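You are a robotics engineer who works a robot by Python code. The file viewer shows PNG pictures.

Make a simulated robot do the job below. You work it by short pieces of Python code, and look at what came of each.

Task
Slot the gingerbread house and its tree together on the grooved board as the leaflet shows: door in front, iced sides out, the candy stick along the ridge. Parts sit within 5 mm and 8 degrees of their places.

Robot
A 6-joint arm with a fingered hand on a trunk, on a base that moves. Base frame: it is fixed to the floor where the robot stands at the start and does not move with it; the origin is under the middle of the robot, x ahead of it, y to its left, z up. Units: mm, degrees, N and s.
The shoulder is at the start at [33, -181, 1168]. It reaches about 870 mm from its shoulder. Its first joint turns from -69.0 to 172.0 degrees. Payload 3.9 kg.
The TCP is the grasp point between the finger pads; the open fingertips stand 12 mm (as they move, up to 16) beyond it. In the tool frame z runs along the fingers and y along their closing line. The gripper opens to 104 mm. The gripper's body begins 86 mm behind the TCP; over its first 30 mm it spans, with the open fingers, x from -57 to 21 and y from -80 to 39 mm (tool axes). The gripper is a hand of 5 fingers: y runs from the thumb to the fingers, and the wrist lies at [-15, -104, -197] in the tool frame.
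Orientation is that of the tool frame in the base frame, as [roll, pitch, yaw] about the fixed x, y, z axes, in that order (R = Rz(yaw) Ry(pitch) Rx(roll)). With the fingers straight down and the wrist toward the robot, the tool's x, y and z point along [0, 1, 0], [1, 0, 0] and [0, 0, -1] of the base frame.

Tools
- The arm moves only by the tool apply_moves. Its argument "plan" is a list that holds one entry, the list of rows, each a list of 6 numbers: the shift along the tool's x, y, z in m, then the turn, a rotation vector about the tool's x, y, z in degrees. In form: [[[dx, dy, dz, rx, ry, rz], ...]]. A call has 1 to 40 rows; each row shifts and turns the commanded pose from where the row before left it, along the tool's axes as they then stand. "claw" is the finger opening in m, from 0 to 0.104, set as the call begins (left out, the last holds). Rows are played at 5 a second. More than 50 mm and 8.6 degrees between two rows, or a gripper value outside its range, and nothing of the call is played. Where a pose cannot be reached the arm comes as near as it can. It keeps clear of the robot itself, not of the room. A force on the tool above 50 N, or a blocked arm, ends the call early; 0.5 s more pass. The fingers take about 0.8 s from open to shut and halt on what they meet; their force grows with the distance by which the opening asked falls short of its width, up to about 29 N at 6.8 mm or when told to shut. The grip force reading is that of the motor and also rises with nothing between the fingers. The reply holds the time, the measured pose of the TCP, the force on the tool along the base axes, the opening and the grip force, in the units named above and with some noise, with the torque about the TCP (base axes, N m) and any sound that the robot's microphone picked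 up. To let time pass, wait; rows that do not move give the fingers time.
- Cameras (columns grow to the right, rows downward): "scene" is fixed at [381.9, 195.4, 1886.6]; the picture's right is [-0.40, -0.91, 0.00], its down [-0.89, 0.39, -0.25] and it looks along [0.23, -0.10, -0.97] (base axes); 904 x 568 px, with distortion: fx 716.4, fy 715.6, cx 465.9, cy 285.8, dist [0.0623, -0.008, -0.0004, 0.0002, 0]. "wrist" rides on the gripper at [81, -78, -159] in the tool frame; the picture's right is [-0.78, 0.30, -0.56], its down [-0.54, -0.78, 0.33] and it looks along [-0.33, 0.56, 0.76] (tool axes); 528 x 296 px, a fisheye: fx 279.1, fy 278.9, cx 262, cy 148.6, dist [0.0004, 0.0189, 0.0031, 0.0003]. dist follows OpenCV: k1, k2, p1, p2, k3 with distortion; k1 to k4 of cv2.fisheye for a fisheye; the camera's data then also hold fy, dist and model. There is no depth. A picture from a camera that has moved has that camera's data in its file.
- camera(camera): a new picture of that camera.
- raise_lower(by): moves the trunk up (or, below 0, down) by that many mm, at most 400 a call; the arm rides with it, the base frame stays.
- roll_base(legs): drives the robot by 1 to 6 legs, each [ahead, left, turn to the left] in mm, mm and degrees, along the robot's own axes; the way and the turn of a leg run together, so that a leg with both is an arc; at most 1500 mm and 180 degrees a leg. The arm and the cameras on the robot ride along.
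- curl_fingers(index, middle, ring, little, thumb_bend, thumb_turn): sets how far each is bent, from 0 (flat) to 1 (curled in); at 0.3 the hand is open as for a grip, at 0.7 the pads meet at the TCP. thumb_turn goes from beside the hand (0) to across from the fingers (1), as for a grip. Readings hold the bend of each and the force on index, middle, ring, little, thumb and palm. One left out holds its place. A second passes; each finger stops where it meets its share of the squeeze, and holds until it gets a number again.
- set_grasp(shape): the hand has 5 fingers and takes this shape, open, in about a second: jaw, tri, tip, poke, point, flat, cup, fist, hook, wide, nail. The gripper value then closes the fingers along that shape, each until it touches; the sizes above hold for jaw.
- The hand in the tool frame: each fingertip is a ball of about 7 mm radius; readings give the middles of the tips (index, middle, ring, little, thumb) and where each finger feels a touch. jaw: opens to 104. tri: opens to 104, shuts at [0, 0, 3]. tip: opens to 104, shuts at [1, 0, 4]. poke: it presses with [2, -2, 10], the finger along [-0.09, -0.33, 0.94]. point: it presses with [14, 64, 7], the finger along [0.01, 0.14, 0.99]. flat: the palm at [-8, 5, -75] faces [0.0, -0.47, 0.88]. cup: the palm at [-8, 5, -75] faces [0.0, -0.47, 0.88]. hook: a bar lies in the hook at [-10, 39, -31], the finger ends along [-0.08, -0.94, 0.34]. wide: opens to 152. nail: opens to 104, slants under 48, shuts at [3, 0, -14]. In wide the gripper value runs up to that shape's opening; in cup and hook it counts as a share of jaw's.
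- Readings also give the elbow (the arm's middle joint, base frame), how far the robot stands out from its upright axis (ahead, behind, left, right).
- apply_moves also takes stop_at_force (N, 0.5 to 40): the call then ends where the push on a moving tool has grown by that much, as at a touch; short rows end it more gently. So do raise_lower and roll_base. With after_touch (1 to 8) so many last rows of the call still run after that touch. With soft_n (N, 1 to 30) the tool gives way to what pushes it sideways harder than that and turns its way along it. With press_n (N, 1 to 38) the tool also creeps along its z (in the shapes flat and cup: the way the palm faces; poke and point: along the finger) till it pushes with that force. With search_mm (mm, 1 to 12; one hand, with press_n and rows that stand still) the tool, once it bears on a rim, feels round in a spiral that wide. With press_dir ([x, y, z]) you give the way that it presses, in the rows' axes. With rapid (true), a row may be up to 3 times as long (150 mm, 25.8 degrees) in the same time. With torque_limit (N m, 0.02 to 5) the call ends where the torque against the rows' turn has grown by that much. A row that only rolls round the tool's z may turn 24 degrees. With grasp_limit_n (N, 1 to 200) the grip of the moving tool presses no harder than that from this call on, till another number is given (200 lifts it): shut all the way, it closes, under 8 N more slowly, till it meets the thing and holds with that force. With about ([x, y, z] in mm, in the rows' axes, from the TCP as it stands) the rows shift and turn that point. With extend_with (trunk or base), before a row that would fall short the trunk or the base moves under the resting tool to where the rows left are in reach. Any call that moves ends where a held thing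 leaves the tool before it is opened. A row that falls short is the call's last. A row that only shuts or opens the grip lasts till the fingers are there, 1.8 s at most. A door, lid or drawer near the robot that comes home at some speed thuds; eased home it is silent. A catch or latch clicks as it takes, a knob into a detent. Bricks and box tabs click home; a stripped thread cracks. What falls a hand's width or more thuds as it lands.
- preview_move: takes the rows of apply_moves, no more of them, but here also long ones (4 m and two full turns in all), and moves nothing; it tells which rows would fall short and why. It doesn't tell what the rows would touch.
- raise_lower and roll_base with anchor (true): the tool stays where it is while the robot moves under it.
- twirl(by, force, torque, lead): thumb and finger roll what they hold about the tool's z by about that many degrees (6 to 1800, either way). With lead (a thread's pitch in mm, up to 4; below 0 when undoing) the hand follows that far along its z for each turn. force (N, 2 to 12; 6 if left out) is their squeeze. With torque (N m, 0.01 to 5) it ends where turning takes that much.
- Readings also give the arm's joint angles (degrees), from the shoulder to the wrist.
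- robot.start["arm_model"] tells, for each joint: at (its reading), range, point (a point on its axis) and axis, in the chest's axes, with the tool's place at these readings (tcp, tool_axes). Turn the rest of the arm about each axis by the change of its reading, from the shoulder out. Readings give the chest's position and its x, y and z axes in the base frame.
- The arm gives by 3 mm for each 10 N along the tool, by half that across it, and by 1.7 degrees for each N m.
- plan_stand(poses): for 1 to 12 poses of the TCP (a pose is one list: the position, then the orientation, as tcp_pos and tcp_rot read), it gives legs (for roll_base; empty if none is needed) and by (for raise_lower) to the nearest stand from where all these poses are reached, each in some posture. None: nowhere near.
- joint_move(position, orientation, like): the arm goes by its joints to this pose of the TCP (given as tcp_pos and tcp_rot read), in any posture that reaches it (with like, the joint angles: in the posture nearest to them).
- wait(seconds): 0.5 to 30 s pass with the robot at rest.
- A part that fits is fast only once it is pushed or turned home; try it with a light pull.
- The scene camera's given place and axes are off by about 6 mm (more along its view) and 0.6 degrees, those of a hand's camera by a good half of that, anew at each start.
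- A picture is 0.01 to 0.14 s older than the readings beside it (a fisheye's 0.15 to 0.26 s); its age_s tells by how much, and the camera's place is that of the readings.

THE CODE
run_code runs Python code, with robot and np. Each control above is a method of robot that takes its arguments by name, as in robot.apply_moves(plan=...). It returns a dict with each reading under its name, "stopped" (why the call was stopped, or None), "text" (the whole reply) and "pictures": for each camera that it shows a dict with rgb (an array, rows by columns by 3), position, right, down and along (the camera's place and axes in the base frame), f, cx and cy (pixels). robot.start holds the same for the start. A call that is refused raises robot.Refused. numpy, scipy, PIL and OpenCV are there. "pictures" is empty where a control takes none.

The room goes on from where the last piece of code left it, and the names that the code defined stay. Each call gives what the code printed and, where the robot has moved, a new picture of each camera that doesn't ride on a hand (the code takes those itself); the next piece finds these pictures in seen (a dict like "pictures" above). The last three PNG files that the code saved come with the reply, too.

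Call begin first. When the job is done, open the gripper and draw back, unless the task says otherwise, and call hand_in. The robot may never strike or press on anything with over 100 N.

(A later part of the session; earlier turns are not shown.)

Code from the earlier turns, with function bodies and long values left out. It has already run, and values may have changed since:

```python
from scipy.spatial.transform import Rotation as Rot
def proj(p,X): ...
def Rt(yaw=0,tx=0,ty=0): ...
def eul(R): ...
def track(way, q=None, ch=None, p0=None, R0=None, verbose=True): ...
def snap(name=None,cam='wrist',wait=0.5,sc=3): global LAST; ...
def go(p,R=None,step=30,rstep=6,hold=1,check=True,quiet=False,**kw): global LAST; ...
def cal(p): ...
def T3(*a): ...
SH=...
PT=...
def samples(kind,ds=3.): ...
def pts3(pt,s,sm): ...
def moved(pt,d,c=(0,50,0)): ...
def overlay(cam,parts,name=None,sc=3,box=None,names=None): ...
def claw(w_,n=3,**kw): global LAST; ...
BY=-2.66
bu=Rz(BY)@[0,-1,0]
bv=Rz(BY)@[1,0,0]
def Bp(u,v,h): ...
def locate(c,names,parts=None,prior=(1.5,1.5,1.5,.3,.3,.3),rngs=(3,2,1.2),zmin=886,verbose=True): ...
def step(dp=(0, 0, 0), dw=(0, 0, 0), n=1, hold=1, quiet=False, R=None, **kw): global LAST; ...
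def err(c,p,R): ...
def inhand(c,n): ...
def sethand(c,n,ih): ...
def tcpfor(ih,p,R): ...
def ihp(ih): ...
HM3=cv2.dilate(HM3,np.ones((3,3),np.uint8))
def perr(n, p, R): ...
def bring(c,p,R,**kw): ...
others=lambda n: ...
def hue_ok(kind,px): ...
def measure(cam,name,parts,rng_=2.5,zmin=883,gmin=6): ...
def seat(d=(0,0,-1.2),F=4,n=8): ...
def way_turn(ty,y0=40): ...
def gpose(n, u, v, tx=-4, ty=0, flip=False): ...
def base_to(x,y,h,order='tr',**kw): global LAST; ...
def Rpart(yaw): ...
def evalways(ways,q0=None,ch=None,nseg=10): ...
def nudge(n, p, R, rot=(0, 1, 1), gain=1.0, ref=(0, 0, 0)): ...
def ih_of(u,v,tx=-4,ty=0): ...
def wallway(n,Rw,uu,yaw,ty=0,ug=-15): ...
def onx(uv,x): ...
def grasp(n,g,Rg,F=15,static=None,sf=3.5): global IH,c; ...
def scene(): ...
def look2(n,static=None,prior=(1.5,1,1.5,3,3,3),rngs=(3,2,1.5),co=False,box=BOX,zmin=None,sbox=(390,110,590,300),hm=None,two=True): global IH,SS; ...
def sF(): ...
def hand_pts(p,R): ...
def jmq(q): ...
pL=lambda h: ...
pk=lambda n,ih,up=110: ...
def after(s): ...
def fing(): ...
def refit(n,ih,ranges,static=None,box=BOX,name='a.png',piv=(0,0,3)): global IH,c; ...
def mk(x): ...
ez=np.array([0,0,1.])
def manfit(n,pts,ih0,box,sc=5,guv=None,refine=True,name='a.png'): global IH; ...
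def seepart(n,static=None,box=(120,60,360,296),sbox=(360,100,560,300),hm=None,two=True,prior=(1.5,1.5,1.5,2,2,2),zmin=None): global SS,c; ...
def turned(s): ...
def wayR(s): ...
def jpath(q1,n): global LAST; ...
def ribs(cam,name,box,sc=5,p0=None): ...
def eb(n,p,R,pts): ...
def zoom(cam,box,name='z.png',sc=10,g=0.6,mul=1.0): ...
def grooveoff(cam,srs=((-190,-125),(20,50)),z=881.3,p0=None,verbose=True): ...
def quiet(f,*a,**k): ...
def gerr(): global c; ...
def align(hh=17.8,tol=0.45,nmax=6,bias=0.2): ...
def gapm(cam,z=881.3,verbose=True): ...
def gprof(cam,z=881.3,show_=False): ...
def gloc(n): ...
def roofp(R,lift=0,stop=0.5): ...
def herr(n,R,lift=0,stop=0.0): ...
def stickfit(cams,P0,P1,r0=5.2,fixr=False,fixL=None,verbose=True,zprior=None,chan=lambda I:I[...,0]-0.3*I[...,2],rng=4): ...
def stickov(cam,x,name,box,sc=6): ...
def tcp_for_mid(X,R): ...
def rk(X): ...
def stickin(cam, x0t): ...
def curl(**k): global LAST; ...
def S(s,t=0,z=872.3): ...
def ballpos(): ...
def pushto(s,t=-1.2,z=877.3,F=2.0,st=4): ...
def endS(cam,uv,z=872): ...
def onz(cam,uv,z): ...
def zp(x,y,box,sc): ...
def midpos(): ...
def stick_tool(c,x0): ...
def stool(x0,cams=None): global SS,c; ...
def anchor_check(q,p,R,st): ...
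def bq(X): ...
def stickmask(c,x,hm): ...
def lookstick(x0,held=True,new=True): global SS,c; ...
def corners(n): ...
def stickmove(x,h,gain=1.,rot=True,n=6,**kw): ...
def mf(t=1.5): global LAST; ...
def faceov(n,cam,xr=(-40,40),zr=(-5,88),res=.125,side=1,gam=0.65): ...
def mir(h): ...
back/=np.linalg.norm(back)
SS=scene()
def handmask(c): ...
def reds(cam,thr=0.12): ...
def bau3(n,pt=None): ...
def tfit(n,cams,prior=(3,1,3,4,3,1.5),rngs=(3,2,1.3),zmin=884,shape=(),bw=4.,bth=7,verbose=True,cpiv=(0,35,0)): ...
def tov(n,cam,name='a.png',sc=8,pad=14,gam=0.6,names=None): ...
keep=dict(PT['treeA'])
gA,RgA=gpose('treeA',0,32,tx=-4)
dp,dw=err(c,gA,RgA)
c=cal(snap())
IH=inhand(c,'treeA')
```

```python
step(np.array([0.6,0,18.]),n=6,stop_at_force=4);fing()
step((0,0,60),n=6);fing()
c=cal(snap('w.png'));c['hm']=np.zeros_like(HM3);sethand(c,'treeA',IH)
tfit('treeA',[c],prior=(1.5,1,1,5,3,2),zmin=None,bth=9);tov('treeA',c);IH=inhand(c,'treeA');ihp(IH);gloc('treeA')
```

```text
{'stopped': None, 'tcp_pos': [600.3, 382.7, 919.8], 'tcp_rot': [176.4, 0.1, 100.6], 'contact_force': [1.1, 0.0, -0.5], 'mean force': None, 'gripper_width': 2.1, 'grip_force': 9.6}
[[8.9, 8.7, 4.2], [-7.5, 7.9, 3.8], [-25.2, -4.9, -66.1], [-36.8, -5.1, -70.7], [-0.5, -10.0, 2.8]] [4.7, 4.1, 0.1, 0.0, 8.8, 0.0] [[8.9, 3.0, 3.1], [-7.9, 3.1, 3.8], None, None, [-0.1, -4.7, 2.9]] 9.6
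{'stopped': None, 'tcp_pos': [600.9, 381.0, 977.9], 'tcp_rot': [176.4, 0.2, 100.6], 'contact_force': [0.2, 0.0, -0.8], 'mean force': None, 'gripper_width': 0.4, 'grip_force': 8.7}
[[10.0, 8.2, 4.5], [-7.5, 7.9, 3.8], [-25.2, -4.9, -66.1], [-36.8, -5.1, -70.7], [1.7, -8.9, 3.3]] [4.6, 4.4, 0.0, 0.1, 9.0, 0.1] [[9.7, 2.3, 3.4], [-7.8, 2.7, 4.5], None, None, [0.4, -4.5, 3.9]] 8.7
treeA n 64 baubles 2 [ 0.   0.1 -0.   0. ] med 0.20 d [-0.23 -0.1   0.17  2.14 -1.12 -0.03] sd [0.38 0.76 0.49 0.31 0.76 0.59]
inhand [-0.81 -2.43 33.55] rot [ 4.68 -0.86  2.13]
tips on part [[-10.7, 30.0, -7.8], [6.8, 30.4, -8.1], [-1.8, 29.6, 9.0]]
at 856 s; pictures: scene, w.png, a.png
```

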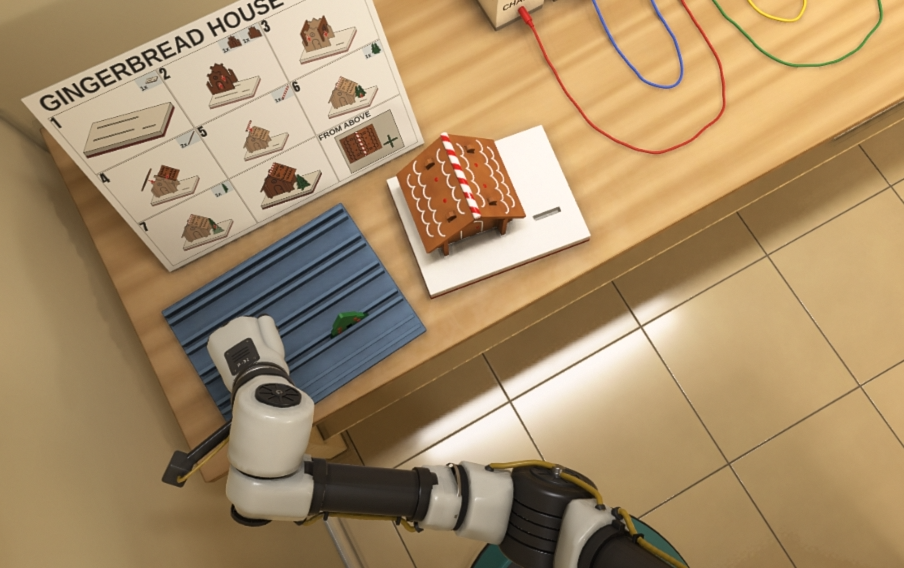

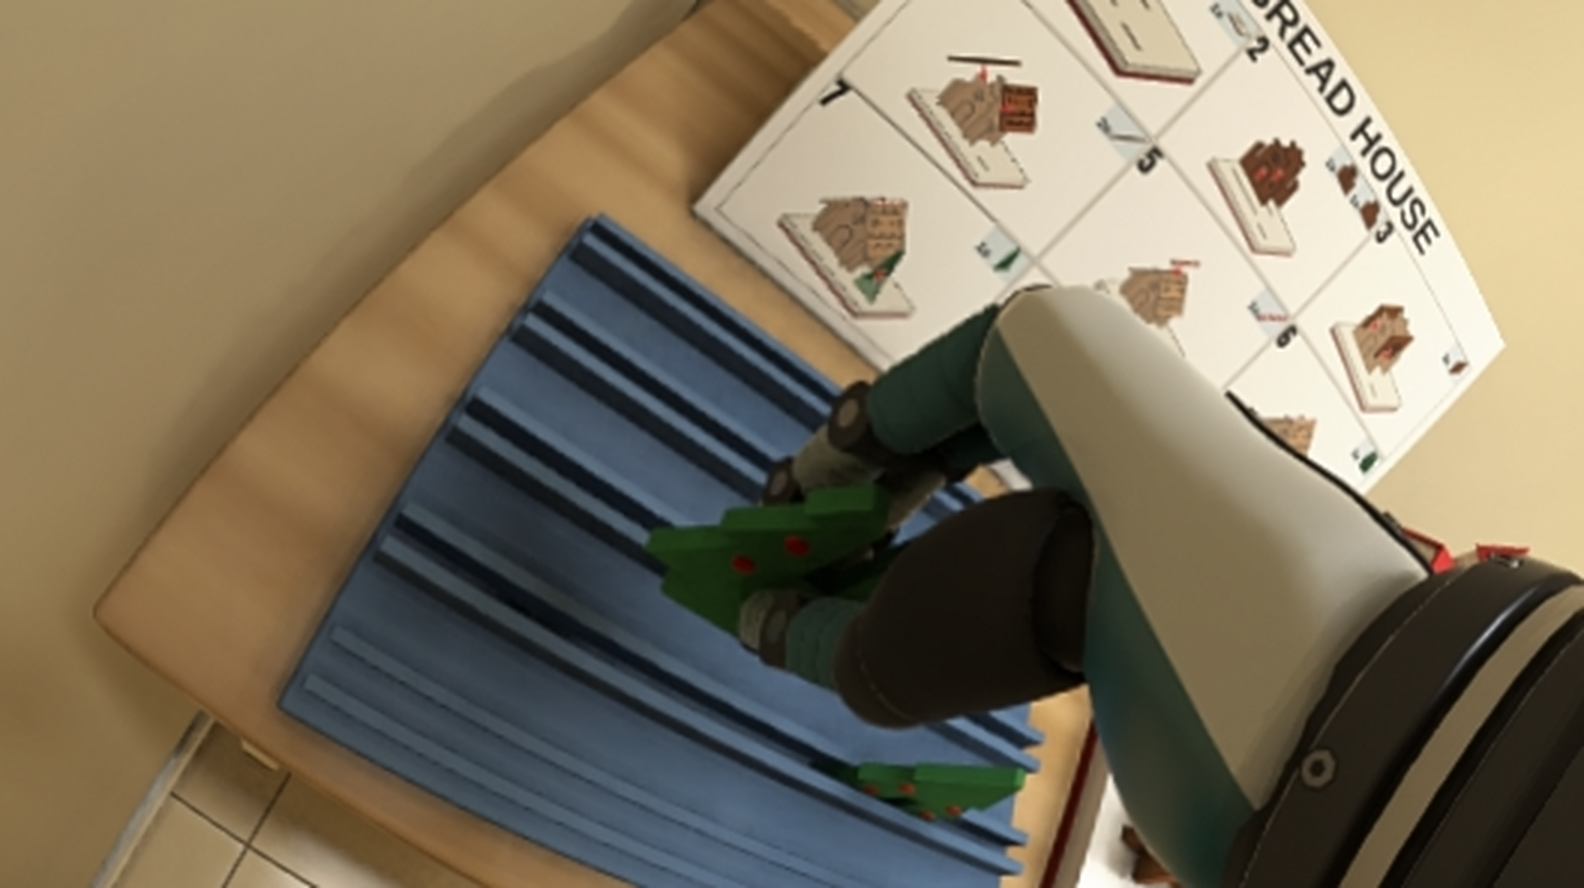

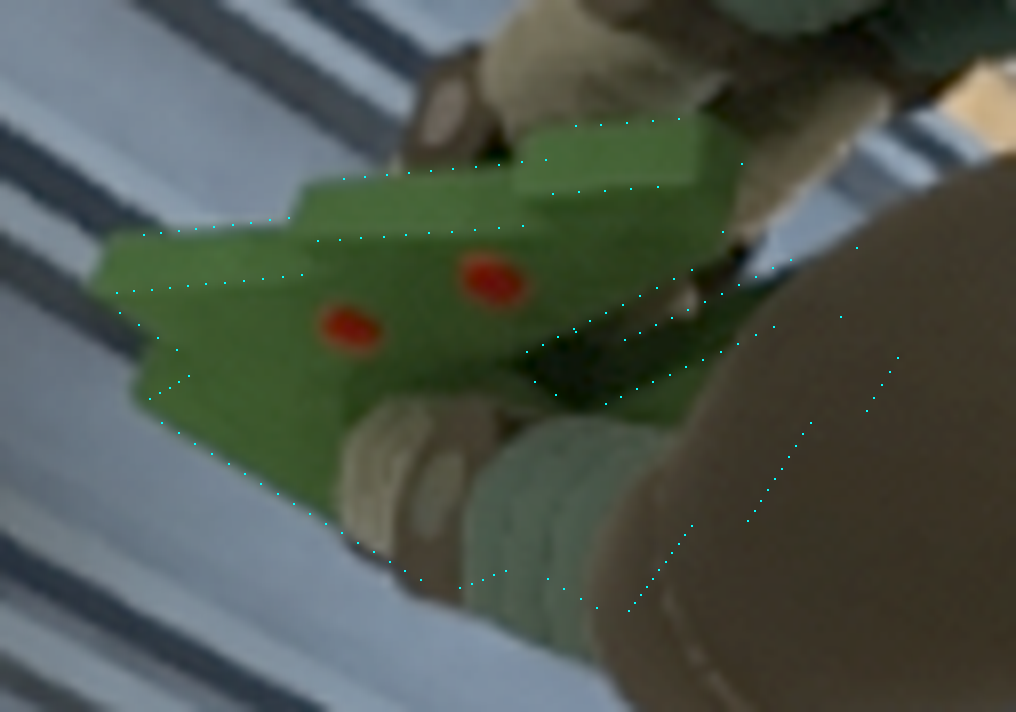

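```python
SH['treeA']['fw']=20.3
go(np.array([520,330,1000.]),Rt(25,-4),step=20);fing()
base_to(-56,102,30);fing()
pTA=Bp(SH['board']['tu'],SH['board']['tv'],-14);RTA=Rpart(BY)
pP,RP=tcpfor(IH,pTA,RTA);print(pP,eul(RP))
track([(pP+np.array([-20,0,90]),RP),(pP+45*ez,RP),(pP,RP)])
```

```text
{'clock': 857.9, 'stopped': None, 'tcp_pos': [520.3, 331.4, 999.4], 'tcp_rot': [175.6, 0.0, 114.7], 'contact_force': [-0.7, 0.3, -1.1], 'gripper_width': 0.3, 'grip_force': 9.0, 'joint angles': [9.3, 27.9, 0.0, 112.1, 0.6, -89.5, 43.1]}
[[10.0, 8.2, 4.5], [-7.5, 7.9, 3.8], [-25.2, -4.9, -66.1], [-36.8, -5.1, -70.7], [1.7, -8.9, 3.3]] [4.6, 4.2, 0.2, 0.0, 8.9, 0.0] [[10.4, 3.2, 4.3], [-8.5, 3.1, 4.6], None, None, [0.5, -4.1, 4.1]] 9.0
{'stopped': None, 'tcp_pos': [552.9, -28.8, 998.5], 'tcp_rot': [175.7, 0.0, 81.0], 'robot x, y, heading': [-58.5, 100.2, 30.3], 'chest position': [-80.7, 81.9, 1323.6], 'joint angles': [9.3, 28.0, 0.0, 112.0, 0.7, -89.3, 43.1], 'contact_force': [0.4, 0.3, -0.6]}
[[10.0, 8.2, 4.5], [-8.8, 8.0, 4.3], [-25.2, -4.9, -66.1], [-36.8, -5.1, -70.7], [1.7, -8.9, 3.3]] [4.4, 4.1, 0.0, 0.0, 8.5, 0.1] [[9.9, 2.6, 4.2], [-9.2, 3.0, 3.5], None, None, [1.4, -3.5, 3.9]] 8.5
[659.36 -63.07 902.9 ] [175.31  -0.77  89.51]
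[639.36 -63.07 992.9 ] margin 32 err 0.0 [ 18.  37.  92.  16. -74.  32.]
[659.36 -63.07 947.9 ] margin 45 err 0.0 [ 20.  32.  82.  13. -65.  28.]
[659.36 -63.07 902.9 ] margin 53 err 0.0 [ 20.  30.  75.  11. -58.  28.]
at 860 s; pictures: scene
```

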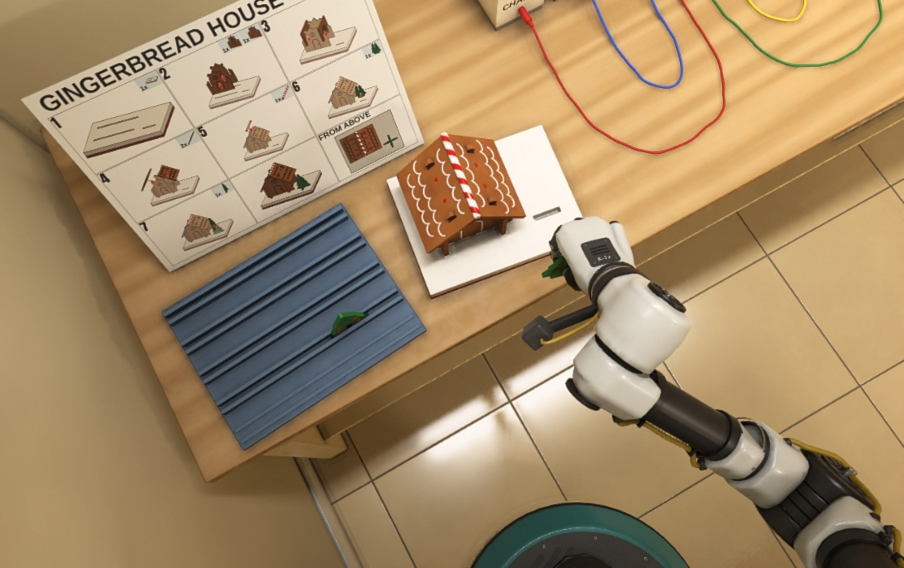

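```python
go(pP+np.array([-15,-6,95]),RP,step=20,quiet=True)
go(pP+np.array([0,-3,40]),RP,step=10,stop_at_force=3);fing()
HS=['roofR','roofL','door','wallR','wallL','board']
def lookT(n,prior=(1.5,1,1,4,2.5,2),two=True,static=HS,zmin=None,shape=(),sc=8):
    global c,SS,IH
    c=cal(snap('w.png'));SS=scene();c['hm']=HM3;sethand(c,n,IH)
    c=locate(c,static);sethand(c,n,IH);c['hm']=np.zeros_like(HM3)
    tfit(n,[c,SS] if two else [c],prior=prior,zmin=zmin,bth=8,shape=shape);IH=inhand(c,n);ihp(IH)
    tov(n,c,'a.png',sc,pad=30);tov(n,SS,'b.png',12,pad=22,gam=0.8)
lookT('treeA',two=False);perr('treeA',pTA,RTA)
```

```text
{'clock': 865.3, 'stopped': None, 'tcp_pos': [657.0, -66.3, 941.6], 'tcp_rot': [175.4, -0.9, 89.9], 'contact_force': [-0.5, 0.0, -0.3], 'gripper_width': 1.3, 'grip_force': 9.3, 'joint angles': [18.7, 32.9, 0.0, 83.2, 13.1, -65.2, 29.2]}
[[9.3, 7.1, 4.4], [-8.8, 8.0, 4.3], [-25.2, -4.9, -66.1], [-36.8, -5.1, -70.7], [-0.2, -9.4, 3.6]] [4.7, 4.0, 0.0, 0.0, 8.7, 0.1] [[9.8, 3.0, 3.2], [-9.9, 3.4, 4.2], None, None, [-0.3, -3.7, 4.6]] 9.3
locate n 471 med 0.27 d [-0.55 -0.43 -0.6  -0.09  0.06  0.07] tcp [657.5  -65.16 941.91] vs read [0.3  1.44 0.41] [ 0.06 -0.09  0.04]
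treeA n 61 baubles 2 [ 0.   0.2 -0.   0.2] med 0.20 d [ 0.85 -0.21 -0.08  1.1   2.21 -1.27] sd [0.38 0.76 0.46 0.29 0.7  0.54]
inhand [-0.89 -1.71 33.79] rot [ 3.57  0.48 -0.03]
part err uvn [ 2.17 38.82  1.02] rot [ 1.09  2.64 -1.36]
at 866 s; pictures: scene, w.png, a.png, b.png
```

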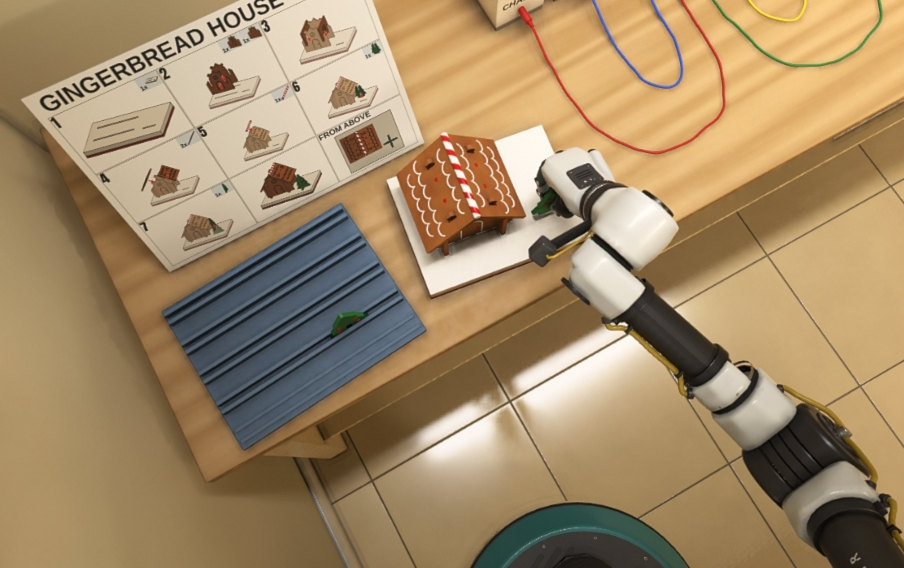

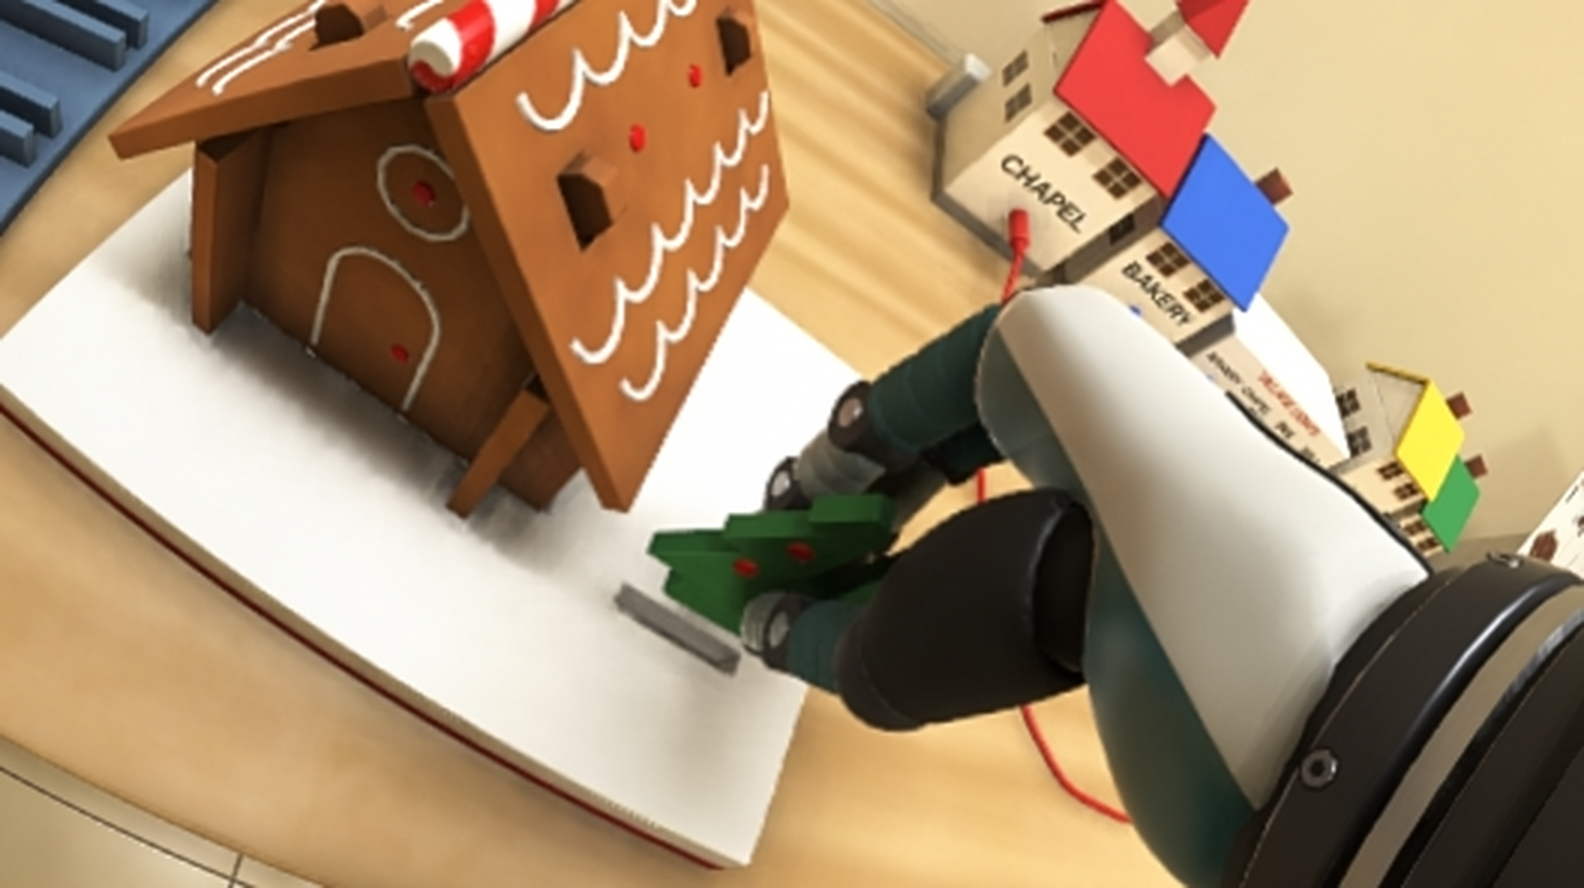

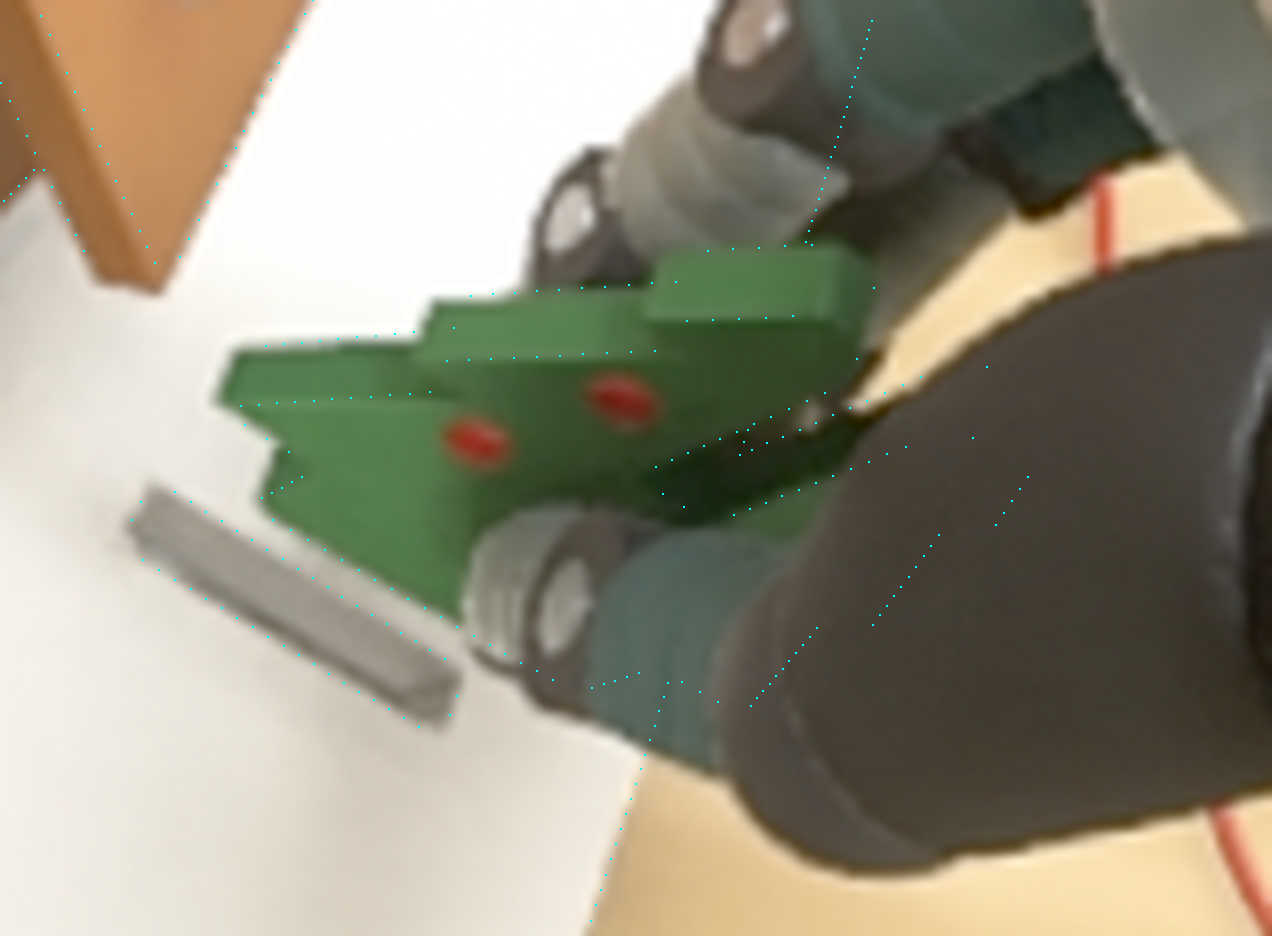

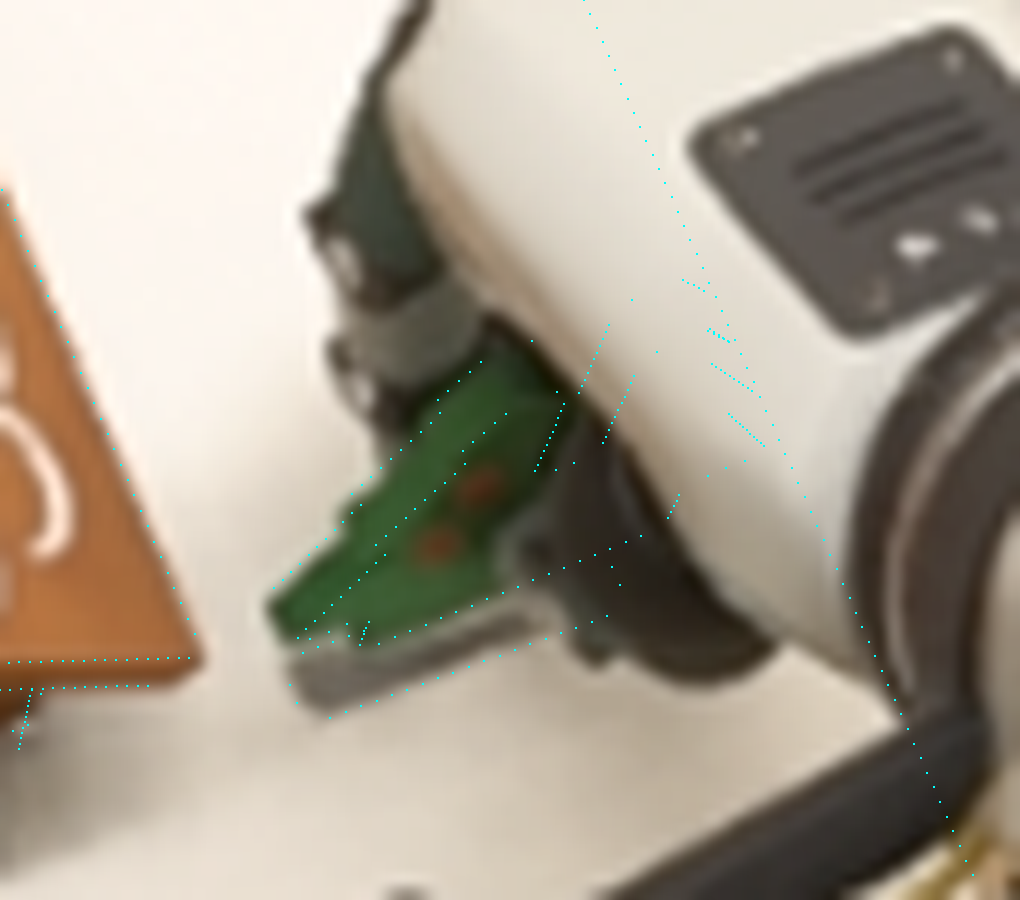

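```python
tfit('treeA',[c,SS],prior=(1.5,1,1,4,2.5,2),zmin=None,shape=('fw','w0','a1','b1','a2','b2','sw','t'));IH=inhand(c,'treeA');ihp(IH);perr('treeA',pTA,RTA)
nudge('treeA',pTA+18.5*ez,RTA,rot=(1,1,1),gain=0.7)
lookT('treeA');perr('treeA',pTA,RTA);fing()
```

```text
treeA n 114 baubles 2 [ 0.1  0.3 -0.1  0.1] med 0.26 d [-0.34  0.48  0.28  0.23 -0.32 -0.46] sd [0.34 0.58 0.36 0.28 0.83 0.73]
{'fw': (21.7, 0.7), 'w0': (30.6, 0.8), 'a1': (19.8, 0.7), 'b1': (25.1, 0.6), 'a2': (13.1, 0.6), 'b2': (18.2, 0.9), 'sw': (3.8, 0.3), 't': (6.8, 0.2)}
inhand [-0.27 -1.82 33.3 ] rot [3.34 0.93 0.3 ]
part err uvn [ 1.56 39.31  1.19] rot [ 1.31  2.33 -1.82]
locate n 409 med 0.32 d [-0.08  0.62  0.39 -0.33  0.01  0.18] tcp [660.71 -62.76 920.96] vs read [ 0.91  0.14 -0.44] [ 0.   -0.17  0.26]
treeA n 105 baubles 2 [ 0.   0.1 -0.1  0.1] med 0.26 d [-0.18  0.28  0.15 -0.03  0.23  0.02] sd [0.34 0.61 0.37 0.27 0.68 0.57]
inhand [-0.11 -1.97 33.01] rot [3.36 0.91 0.08]
part err uvn [-0.39 18.63 -1.39] rot [ 0.7   1.18 -0.53]
[[8.8, 7.8, 3.3], [-8.8, 8.0, 4.3], [-25.2, -4.9, -66.1], [-36.8, -5.1, -70.7], [-0.2, -9.4, 3.6]] [4.5, 3.9, 0.0, 0.0, 8.6, 0.1] [[8.5, 2.6, 3.8], [-9.1, 3.0, 4.1], None, None, [-0.3, -4.1, 4.3]] 8.8
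at 868 s; pictures: scene, w.png, a.png, b.png
```

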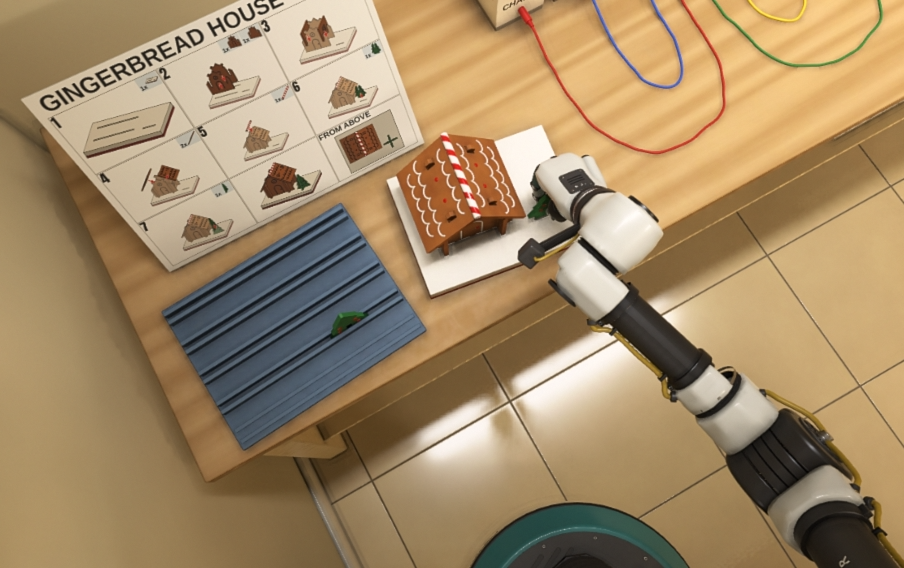

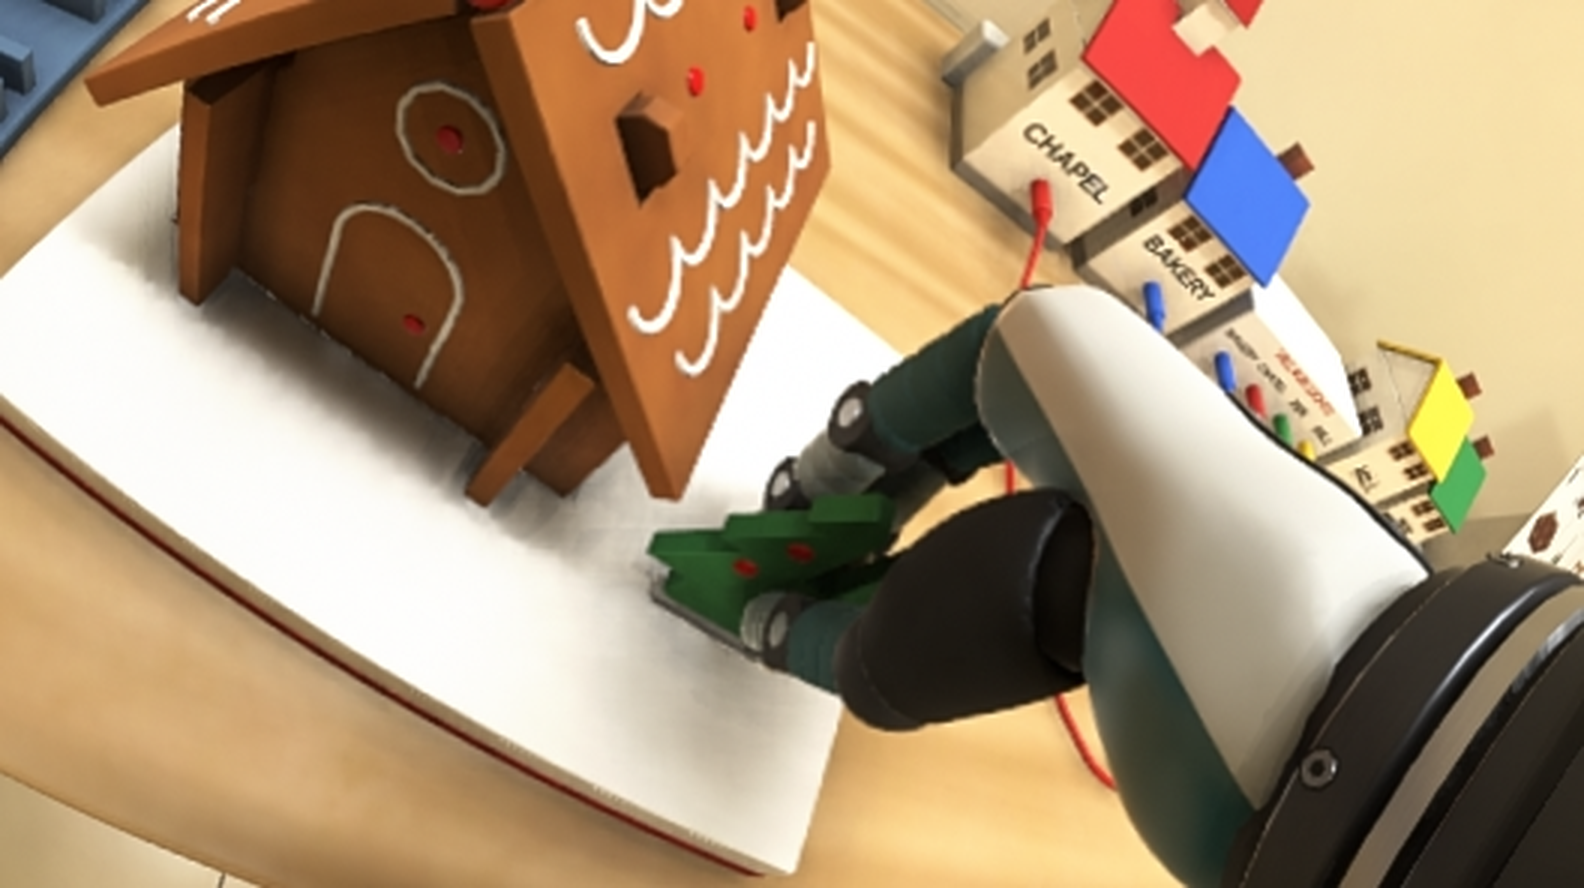

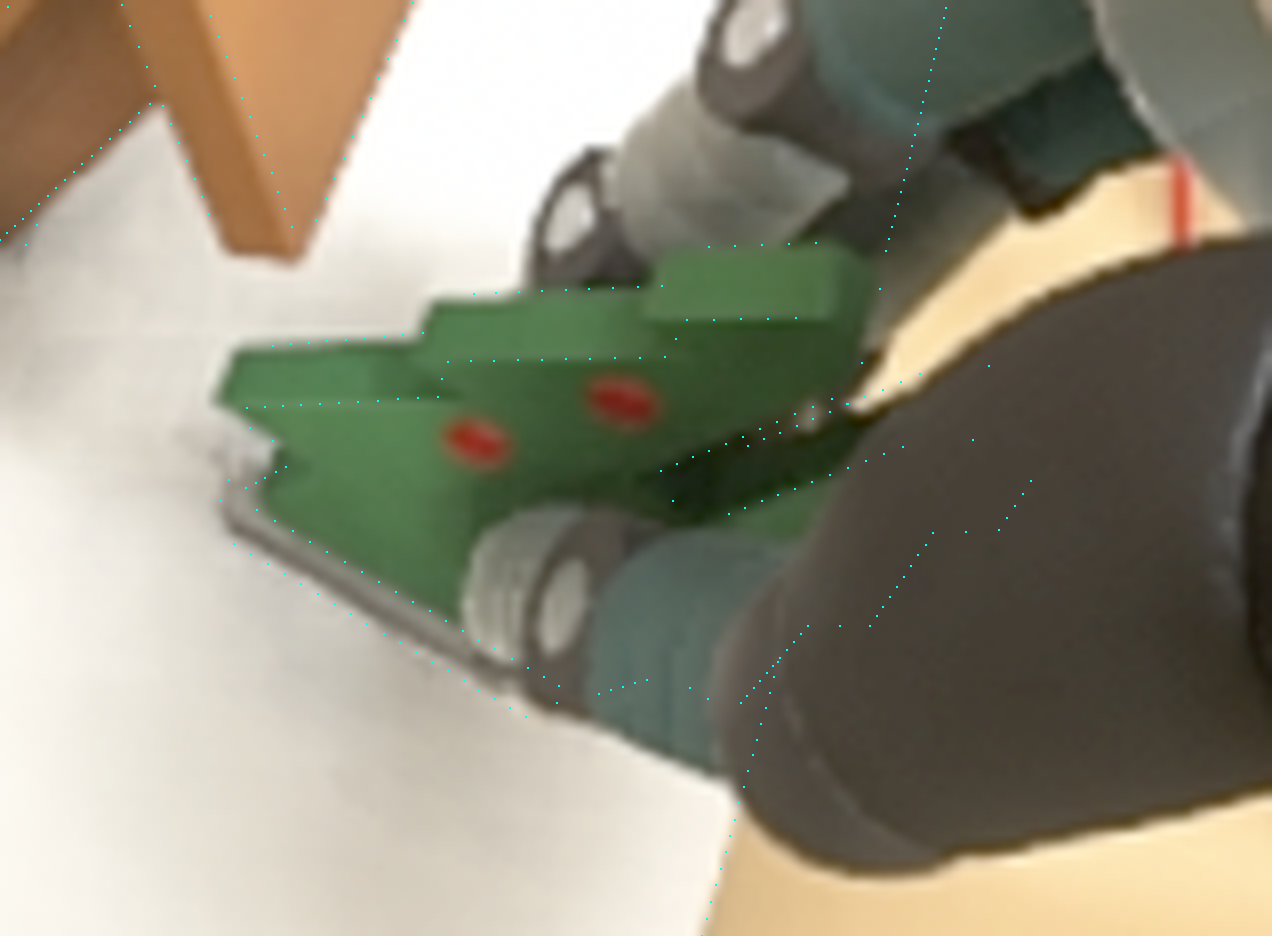

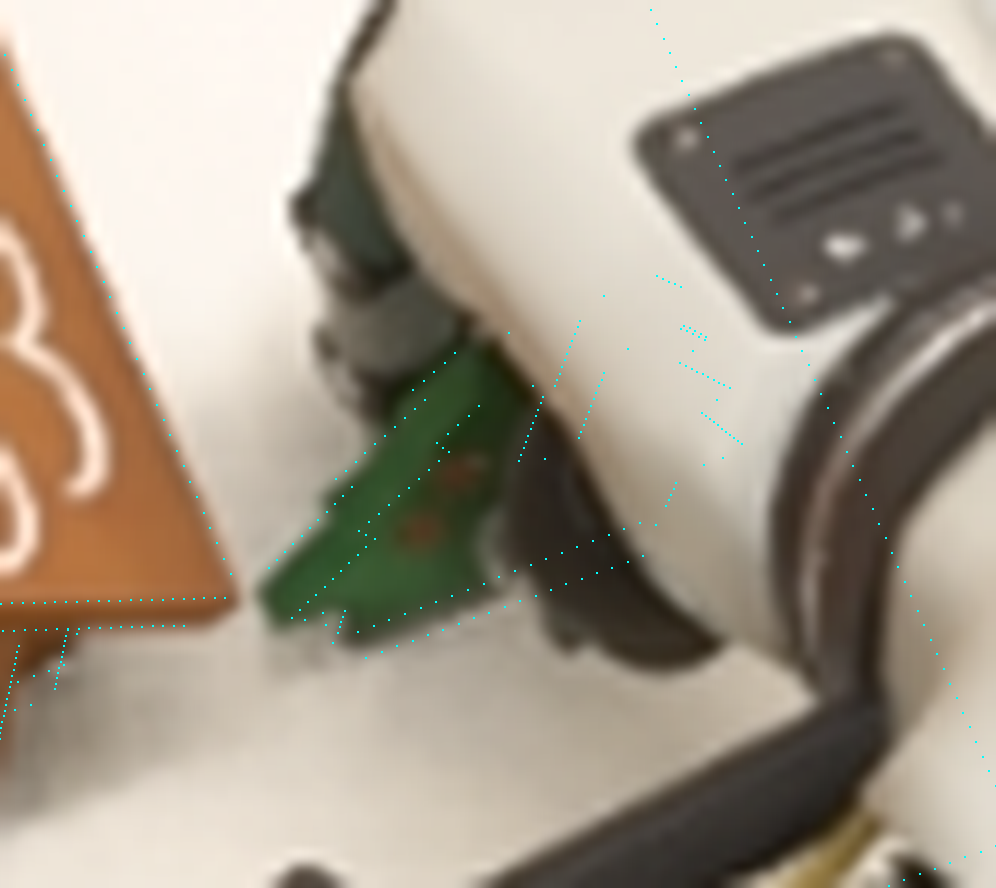

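```python
SH['treeA']['fw']=20.6
step(-1.2*bv+0.2*bu-2*ez,(0,0,-0.6),n=2,hold=2,quiet=True)
lookT('treeA');e,a=perr('treeA',pTA,RTA)
```

```text
locate n 405 med 0.32 d [-0.41  1.43  0.09 -0.25  0.02  0.04] tcp [659.15 -62.02 918.12] vs read [-0.45  0.48 -0.58] [ 0.12 -0.22  0.19]
treeA n 112 baubles 2 [ 0.1  0.2 -0.4  0.3] med 0.28 d [-0.32  0.3  -0.25 -1.16 -2.1   1.13] sd [0.33 0.6  0.36 0.31 0.73 0.66]
inhand [-0.47 -2.42 32.67] rot [ 4.54 -0.28  2.13]
part err uvn [-0.75 16.1   0.89] rot [-0.82 -1.69  0.49]
at 869 s; pictures: scene, w.png, a.png, b.png
```

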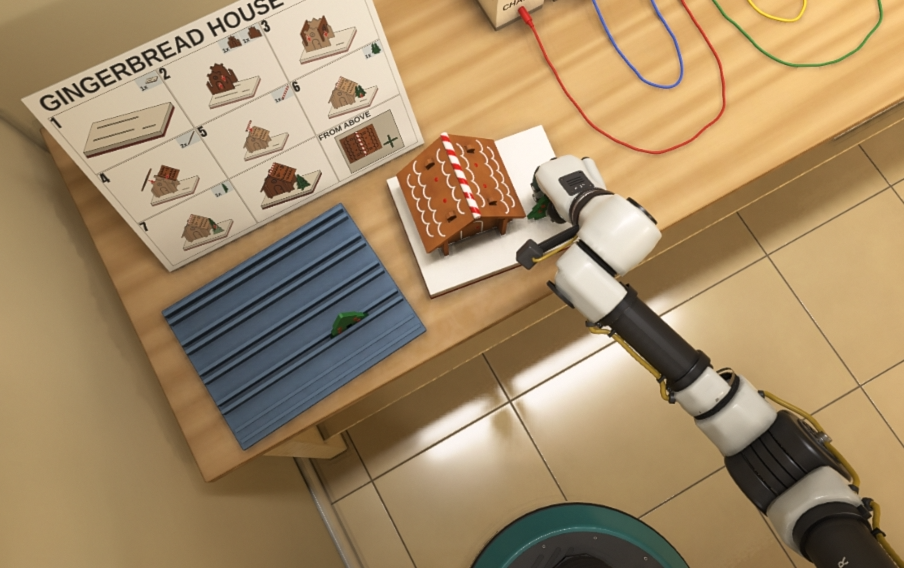

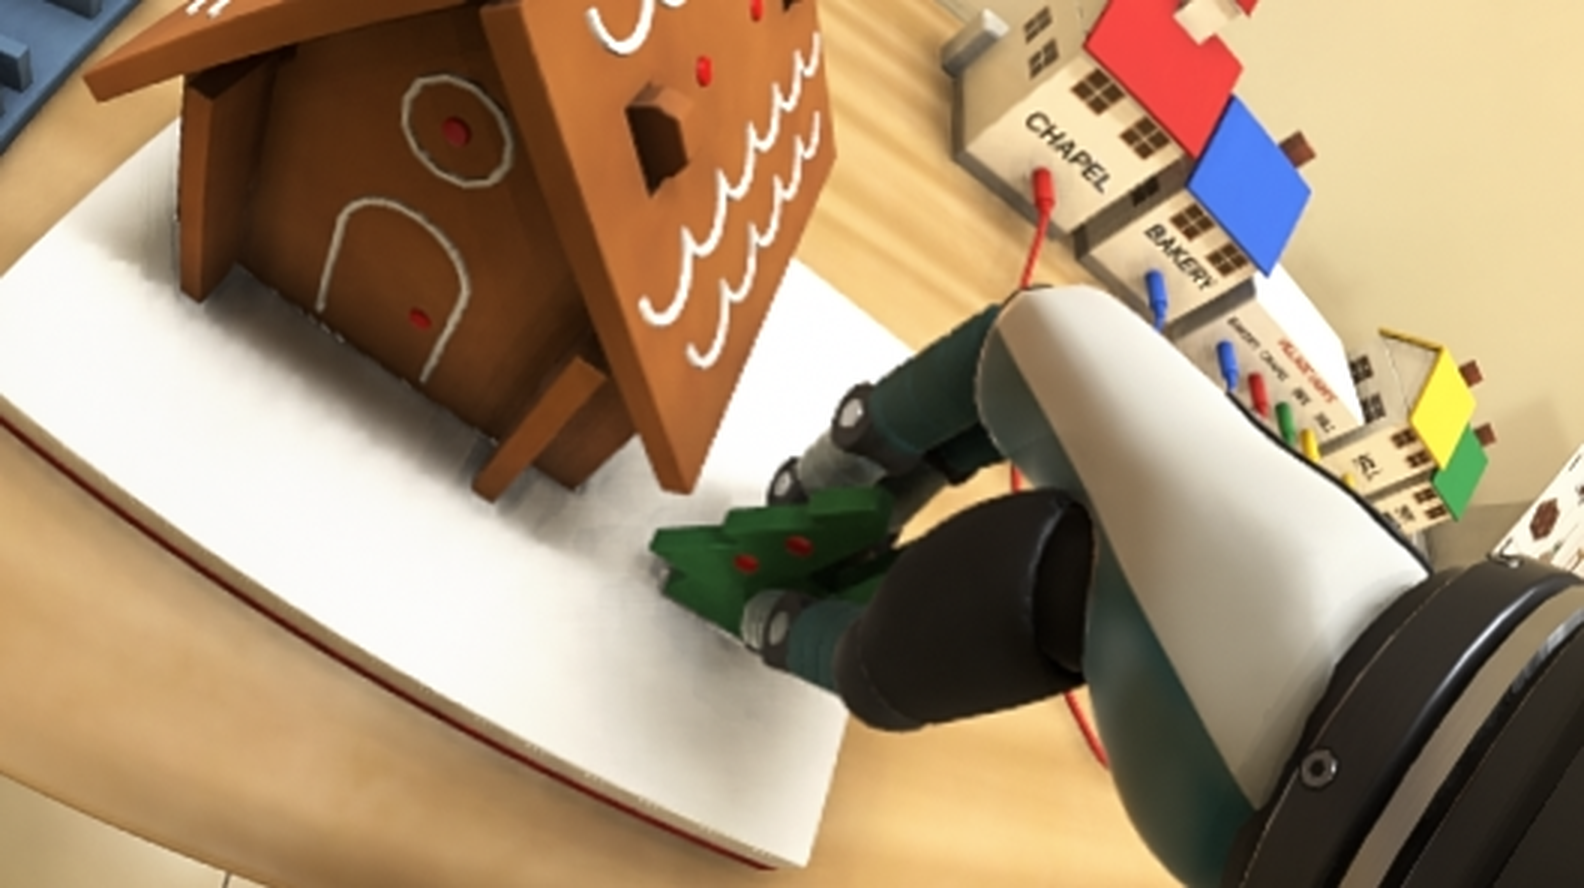

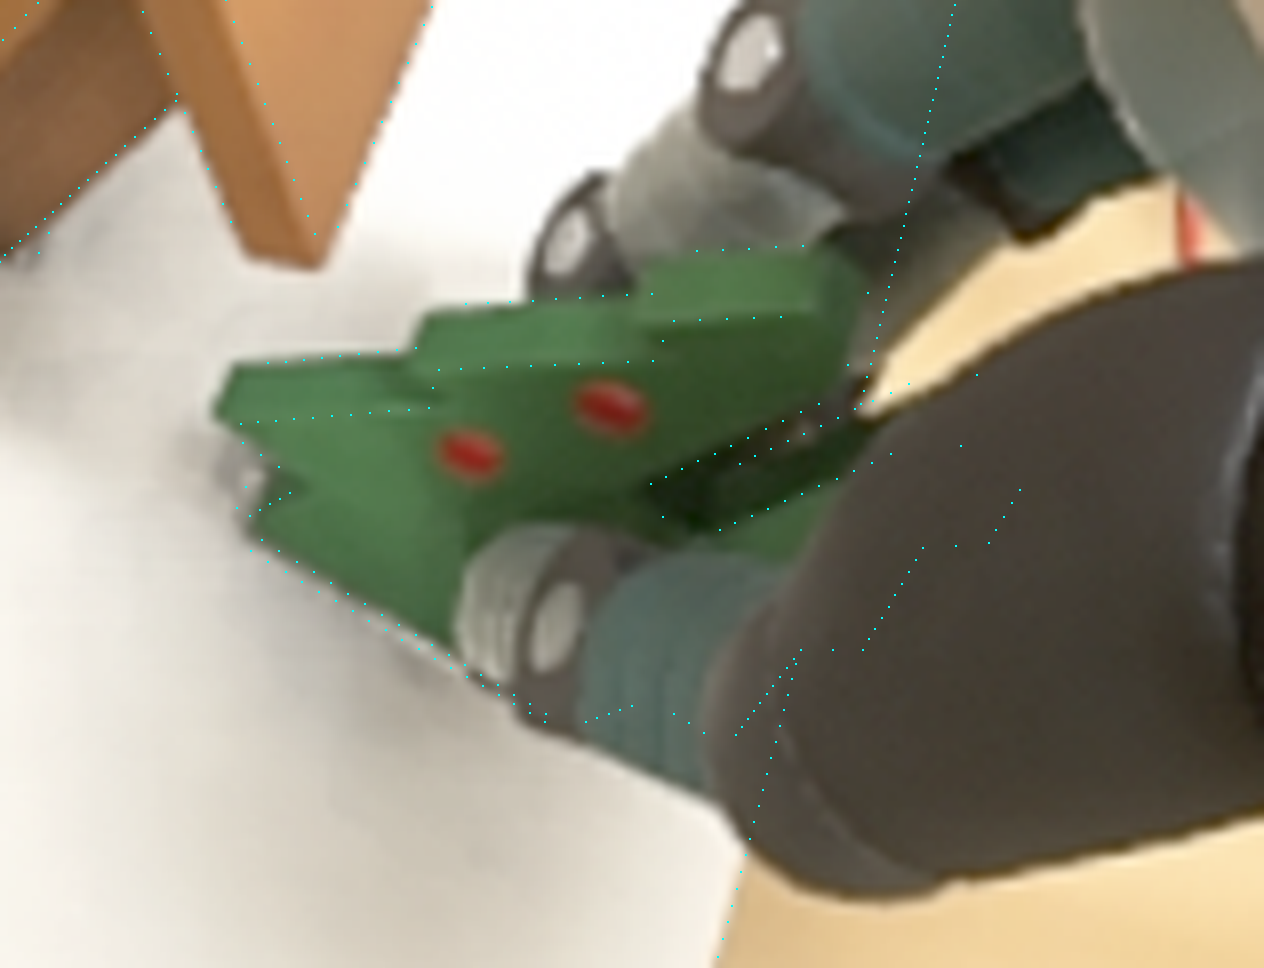

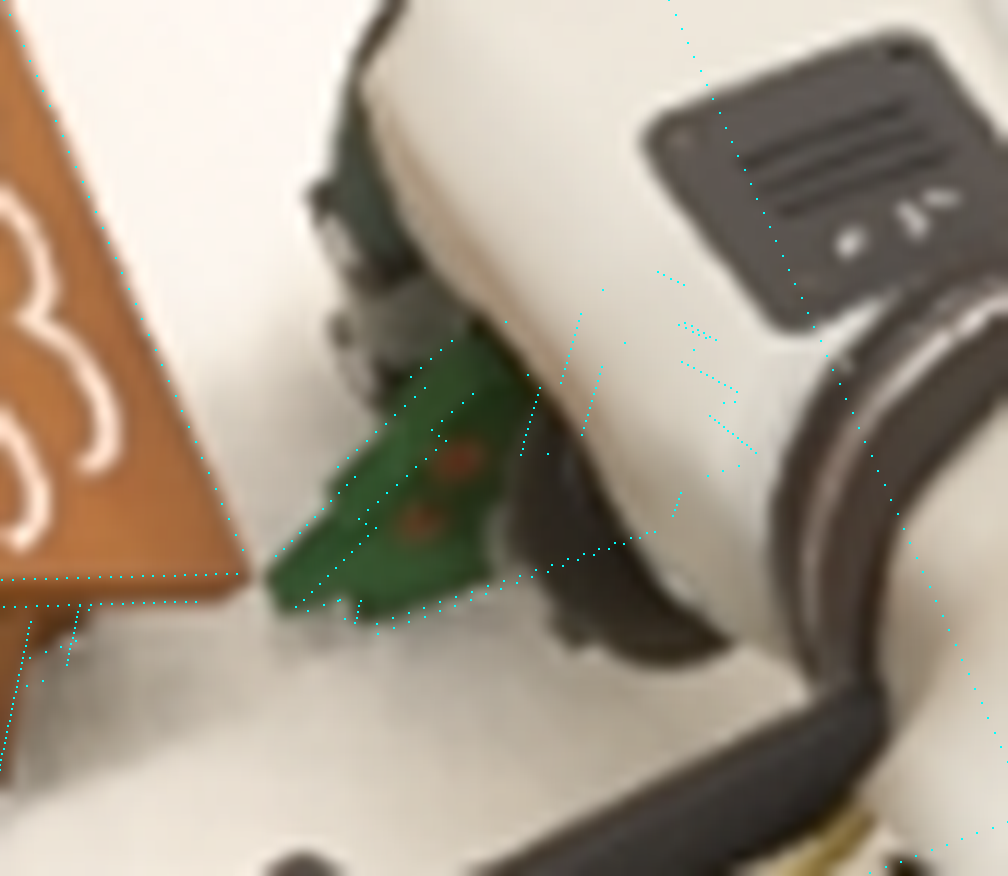

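```python
r=step(0.7*bv+0.6*bu-5*ez,(0,0,0.6),n=5,stop_at_force=2.5);mf(0.8)
lookT('treeA');e,a=perr('treeA',pTA,RTA)
```

```text
{'stopped': None, 'tcp_pos': [659.8, -63.8, 914.8], 'tcp_rot': [176.5, 0.3, 88.0], 'contact_force': [-0.6, -0.5, 0.6], 'mean force': None, 'gripper_width': 2.1, 'grip_force': 8.9}
[659.8, -63.6, 914.8] F [0.56, -0.26, 0.42] [4.9, 4.1, 0.0, 0.0, 9.0, 0.0] [[8.9, 3.0, 2.8], [-8.6, 3.4, 3.9], None, None, [-0.1, -4.3, 3.4]]
locate n 376 med 0.33 d [-0.89  0.33  0.02 -0.2  -0.01  0.12] tcp [659.81 -63.16 914.72] vs read [ 0.11  0.44 -0.08] [-0.03 -0.13  0.21]
treeA n 111 baubles 2 [ 0.  -0.  -0.1  0.2] med 0.27 d [ 0.36  0.42  0.39  0.33  2.27 -0.9 ] sd [0.31 0.61 0.38 0.27 0.66 0.54]
inhand [-0.27 -2.58 32.23] rot [ 4.2  0.7 -0.1]
part err uvn [ 0.18 13.13  0.41] rot [-0.58  0.98 -0.37]
at 872 s; pictures: scene, w.png, a.png, b.png
```

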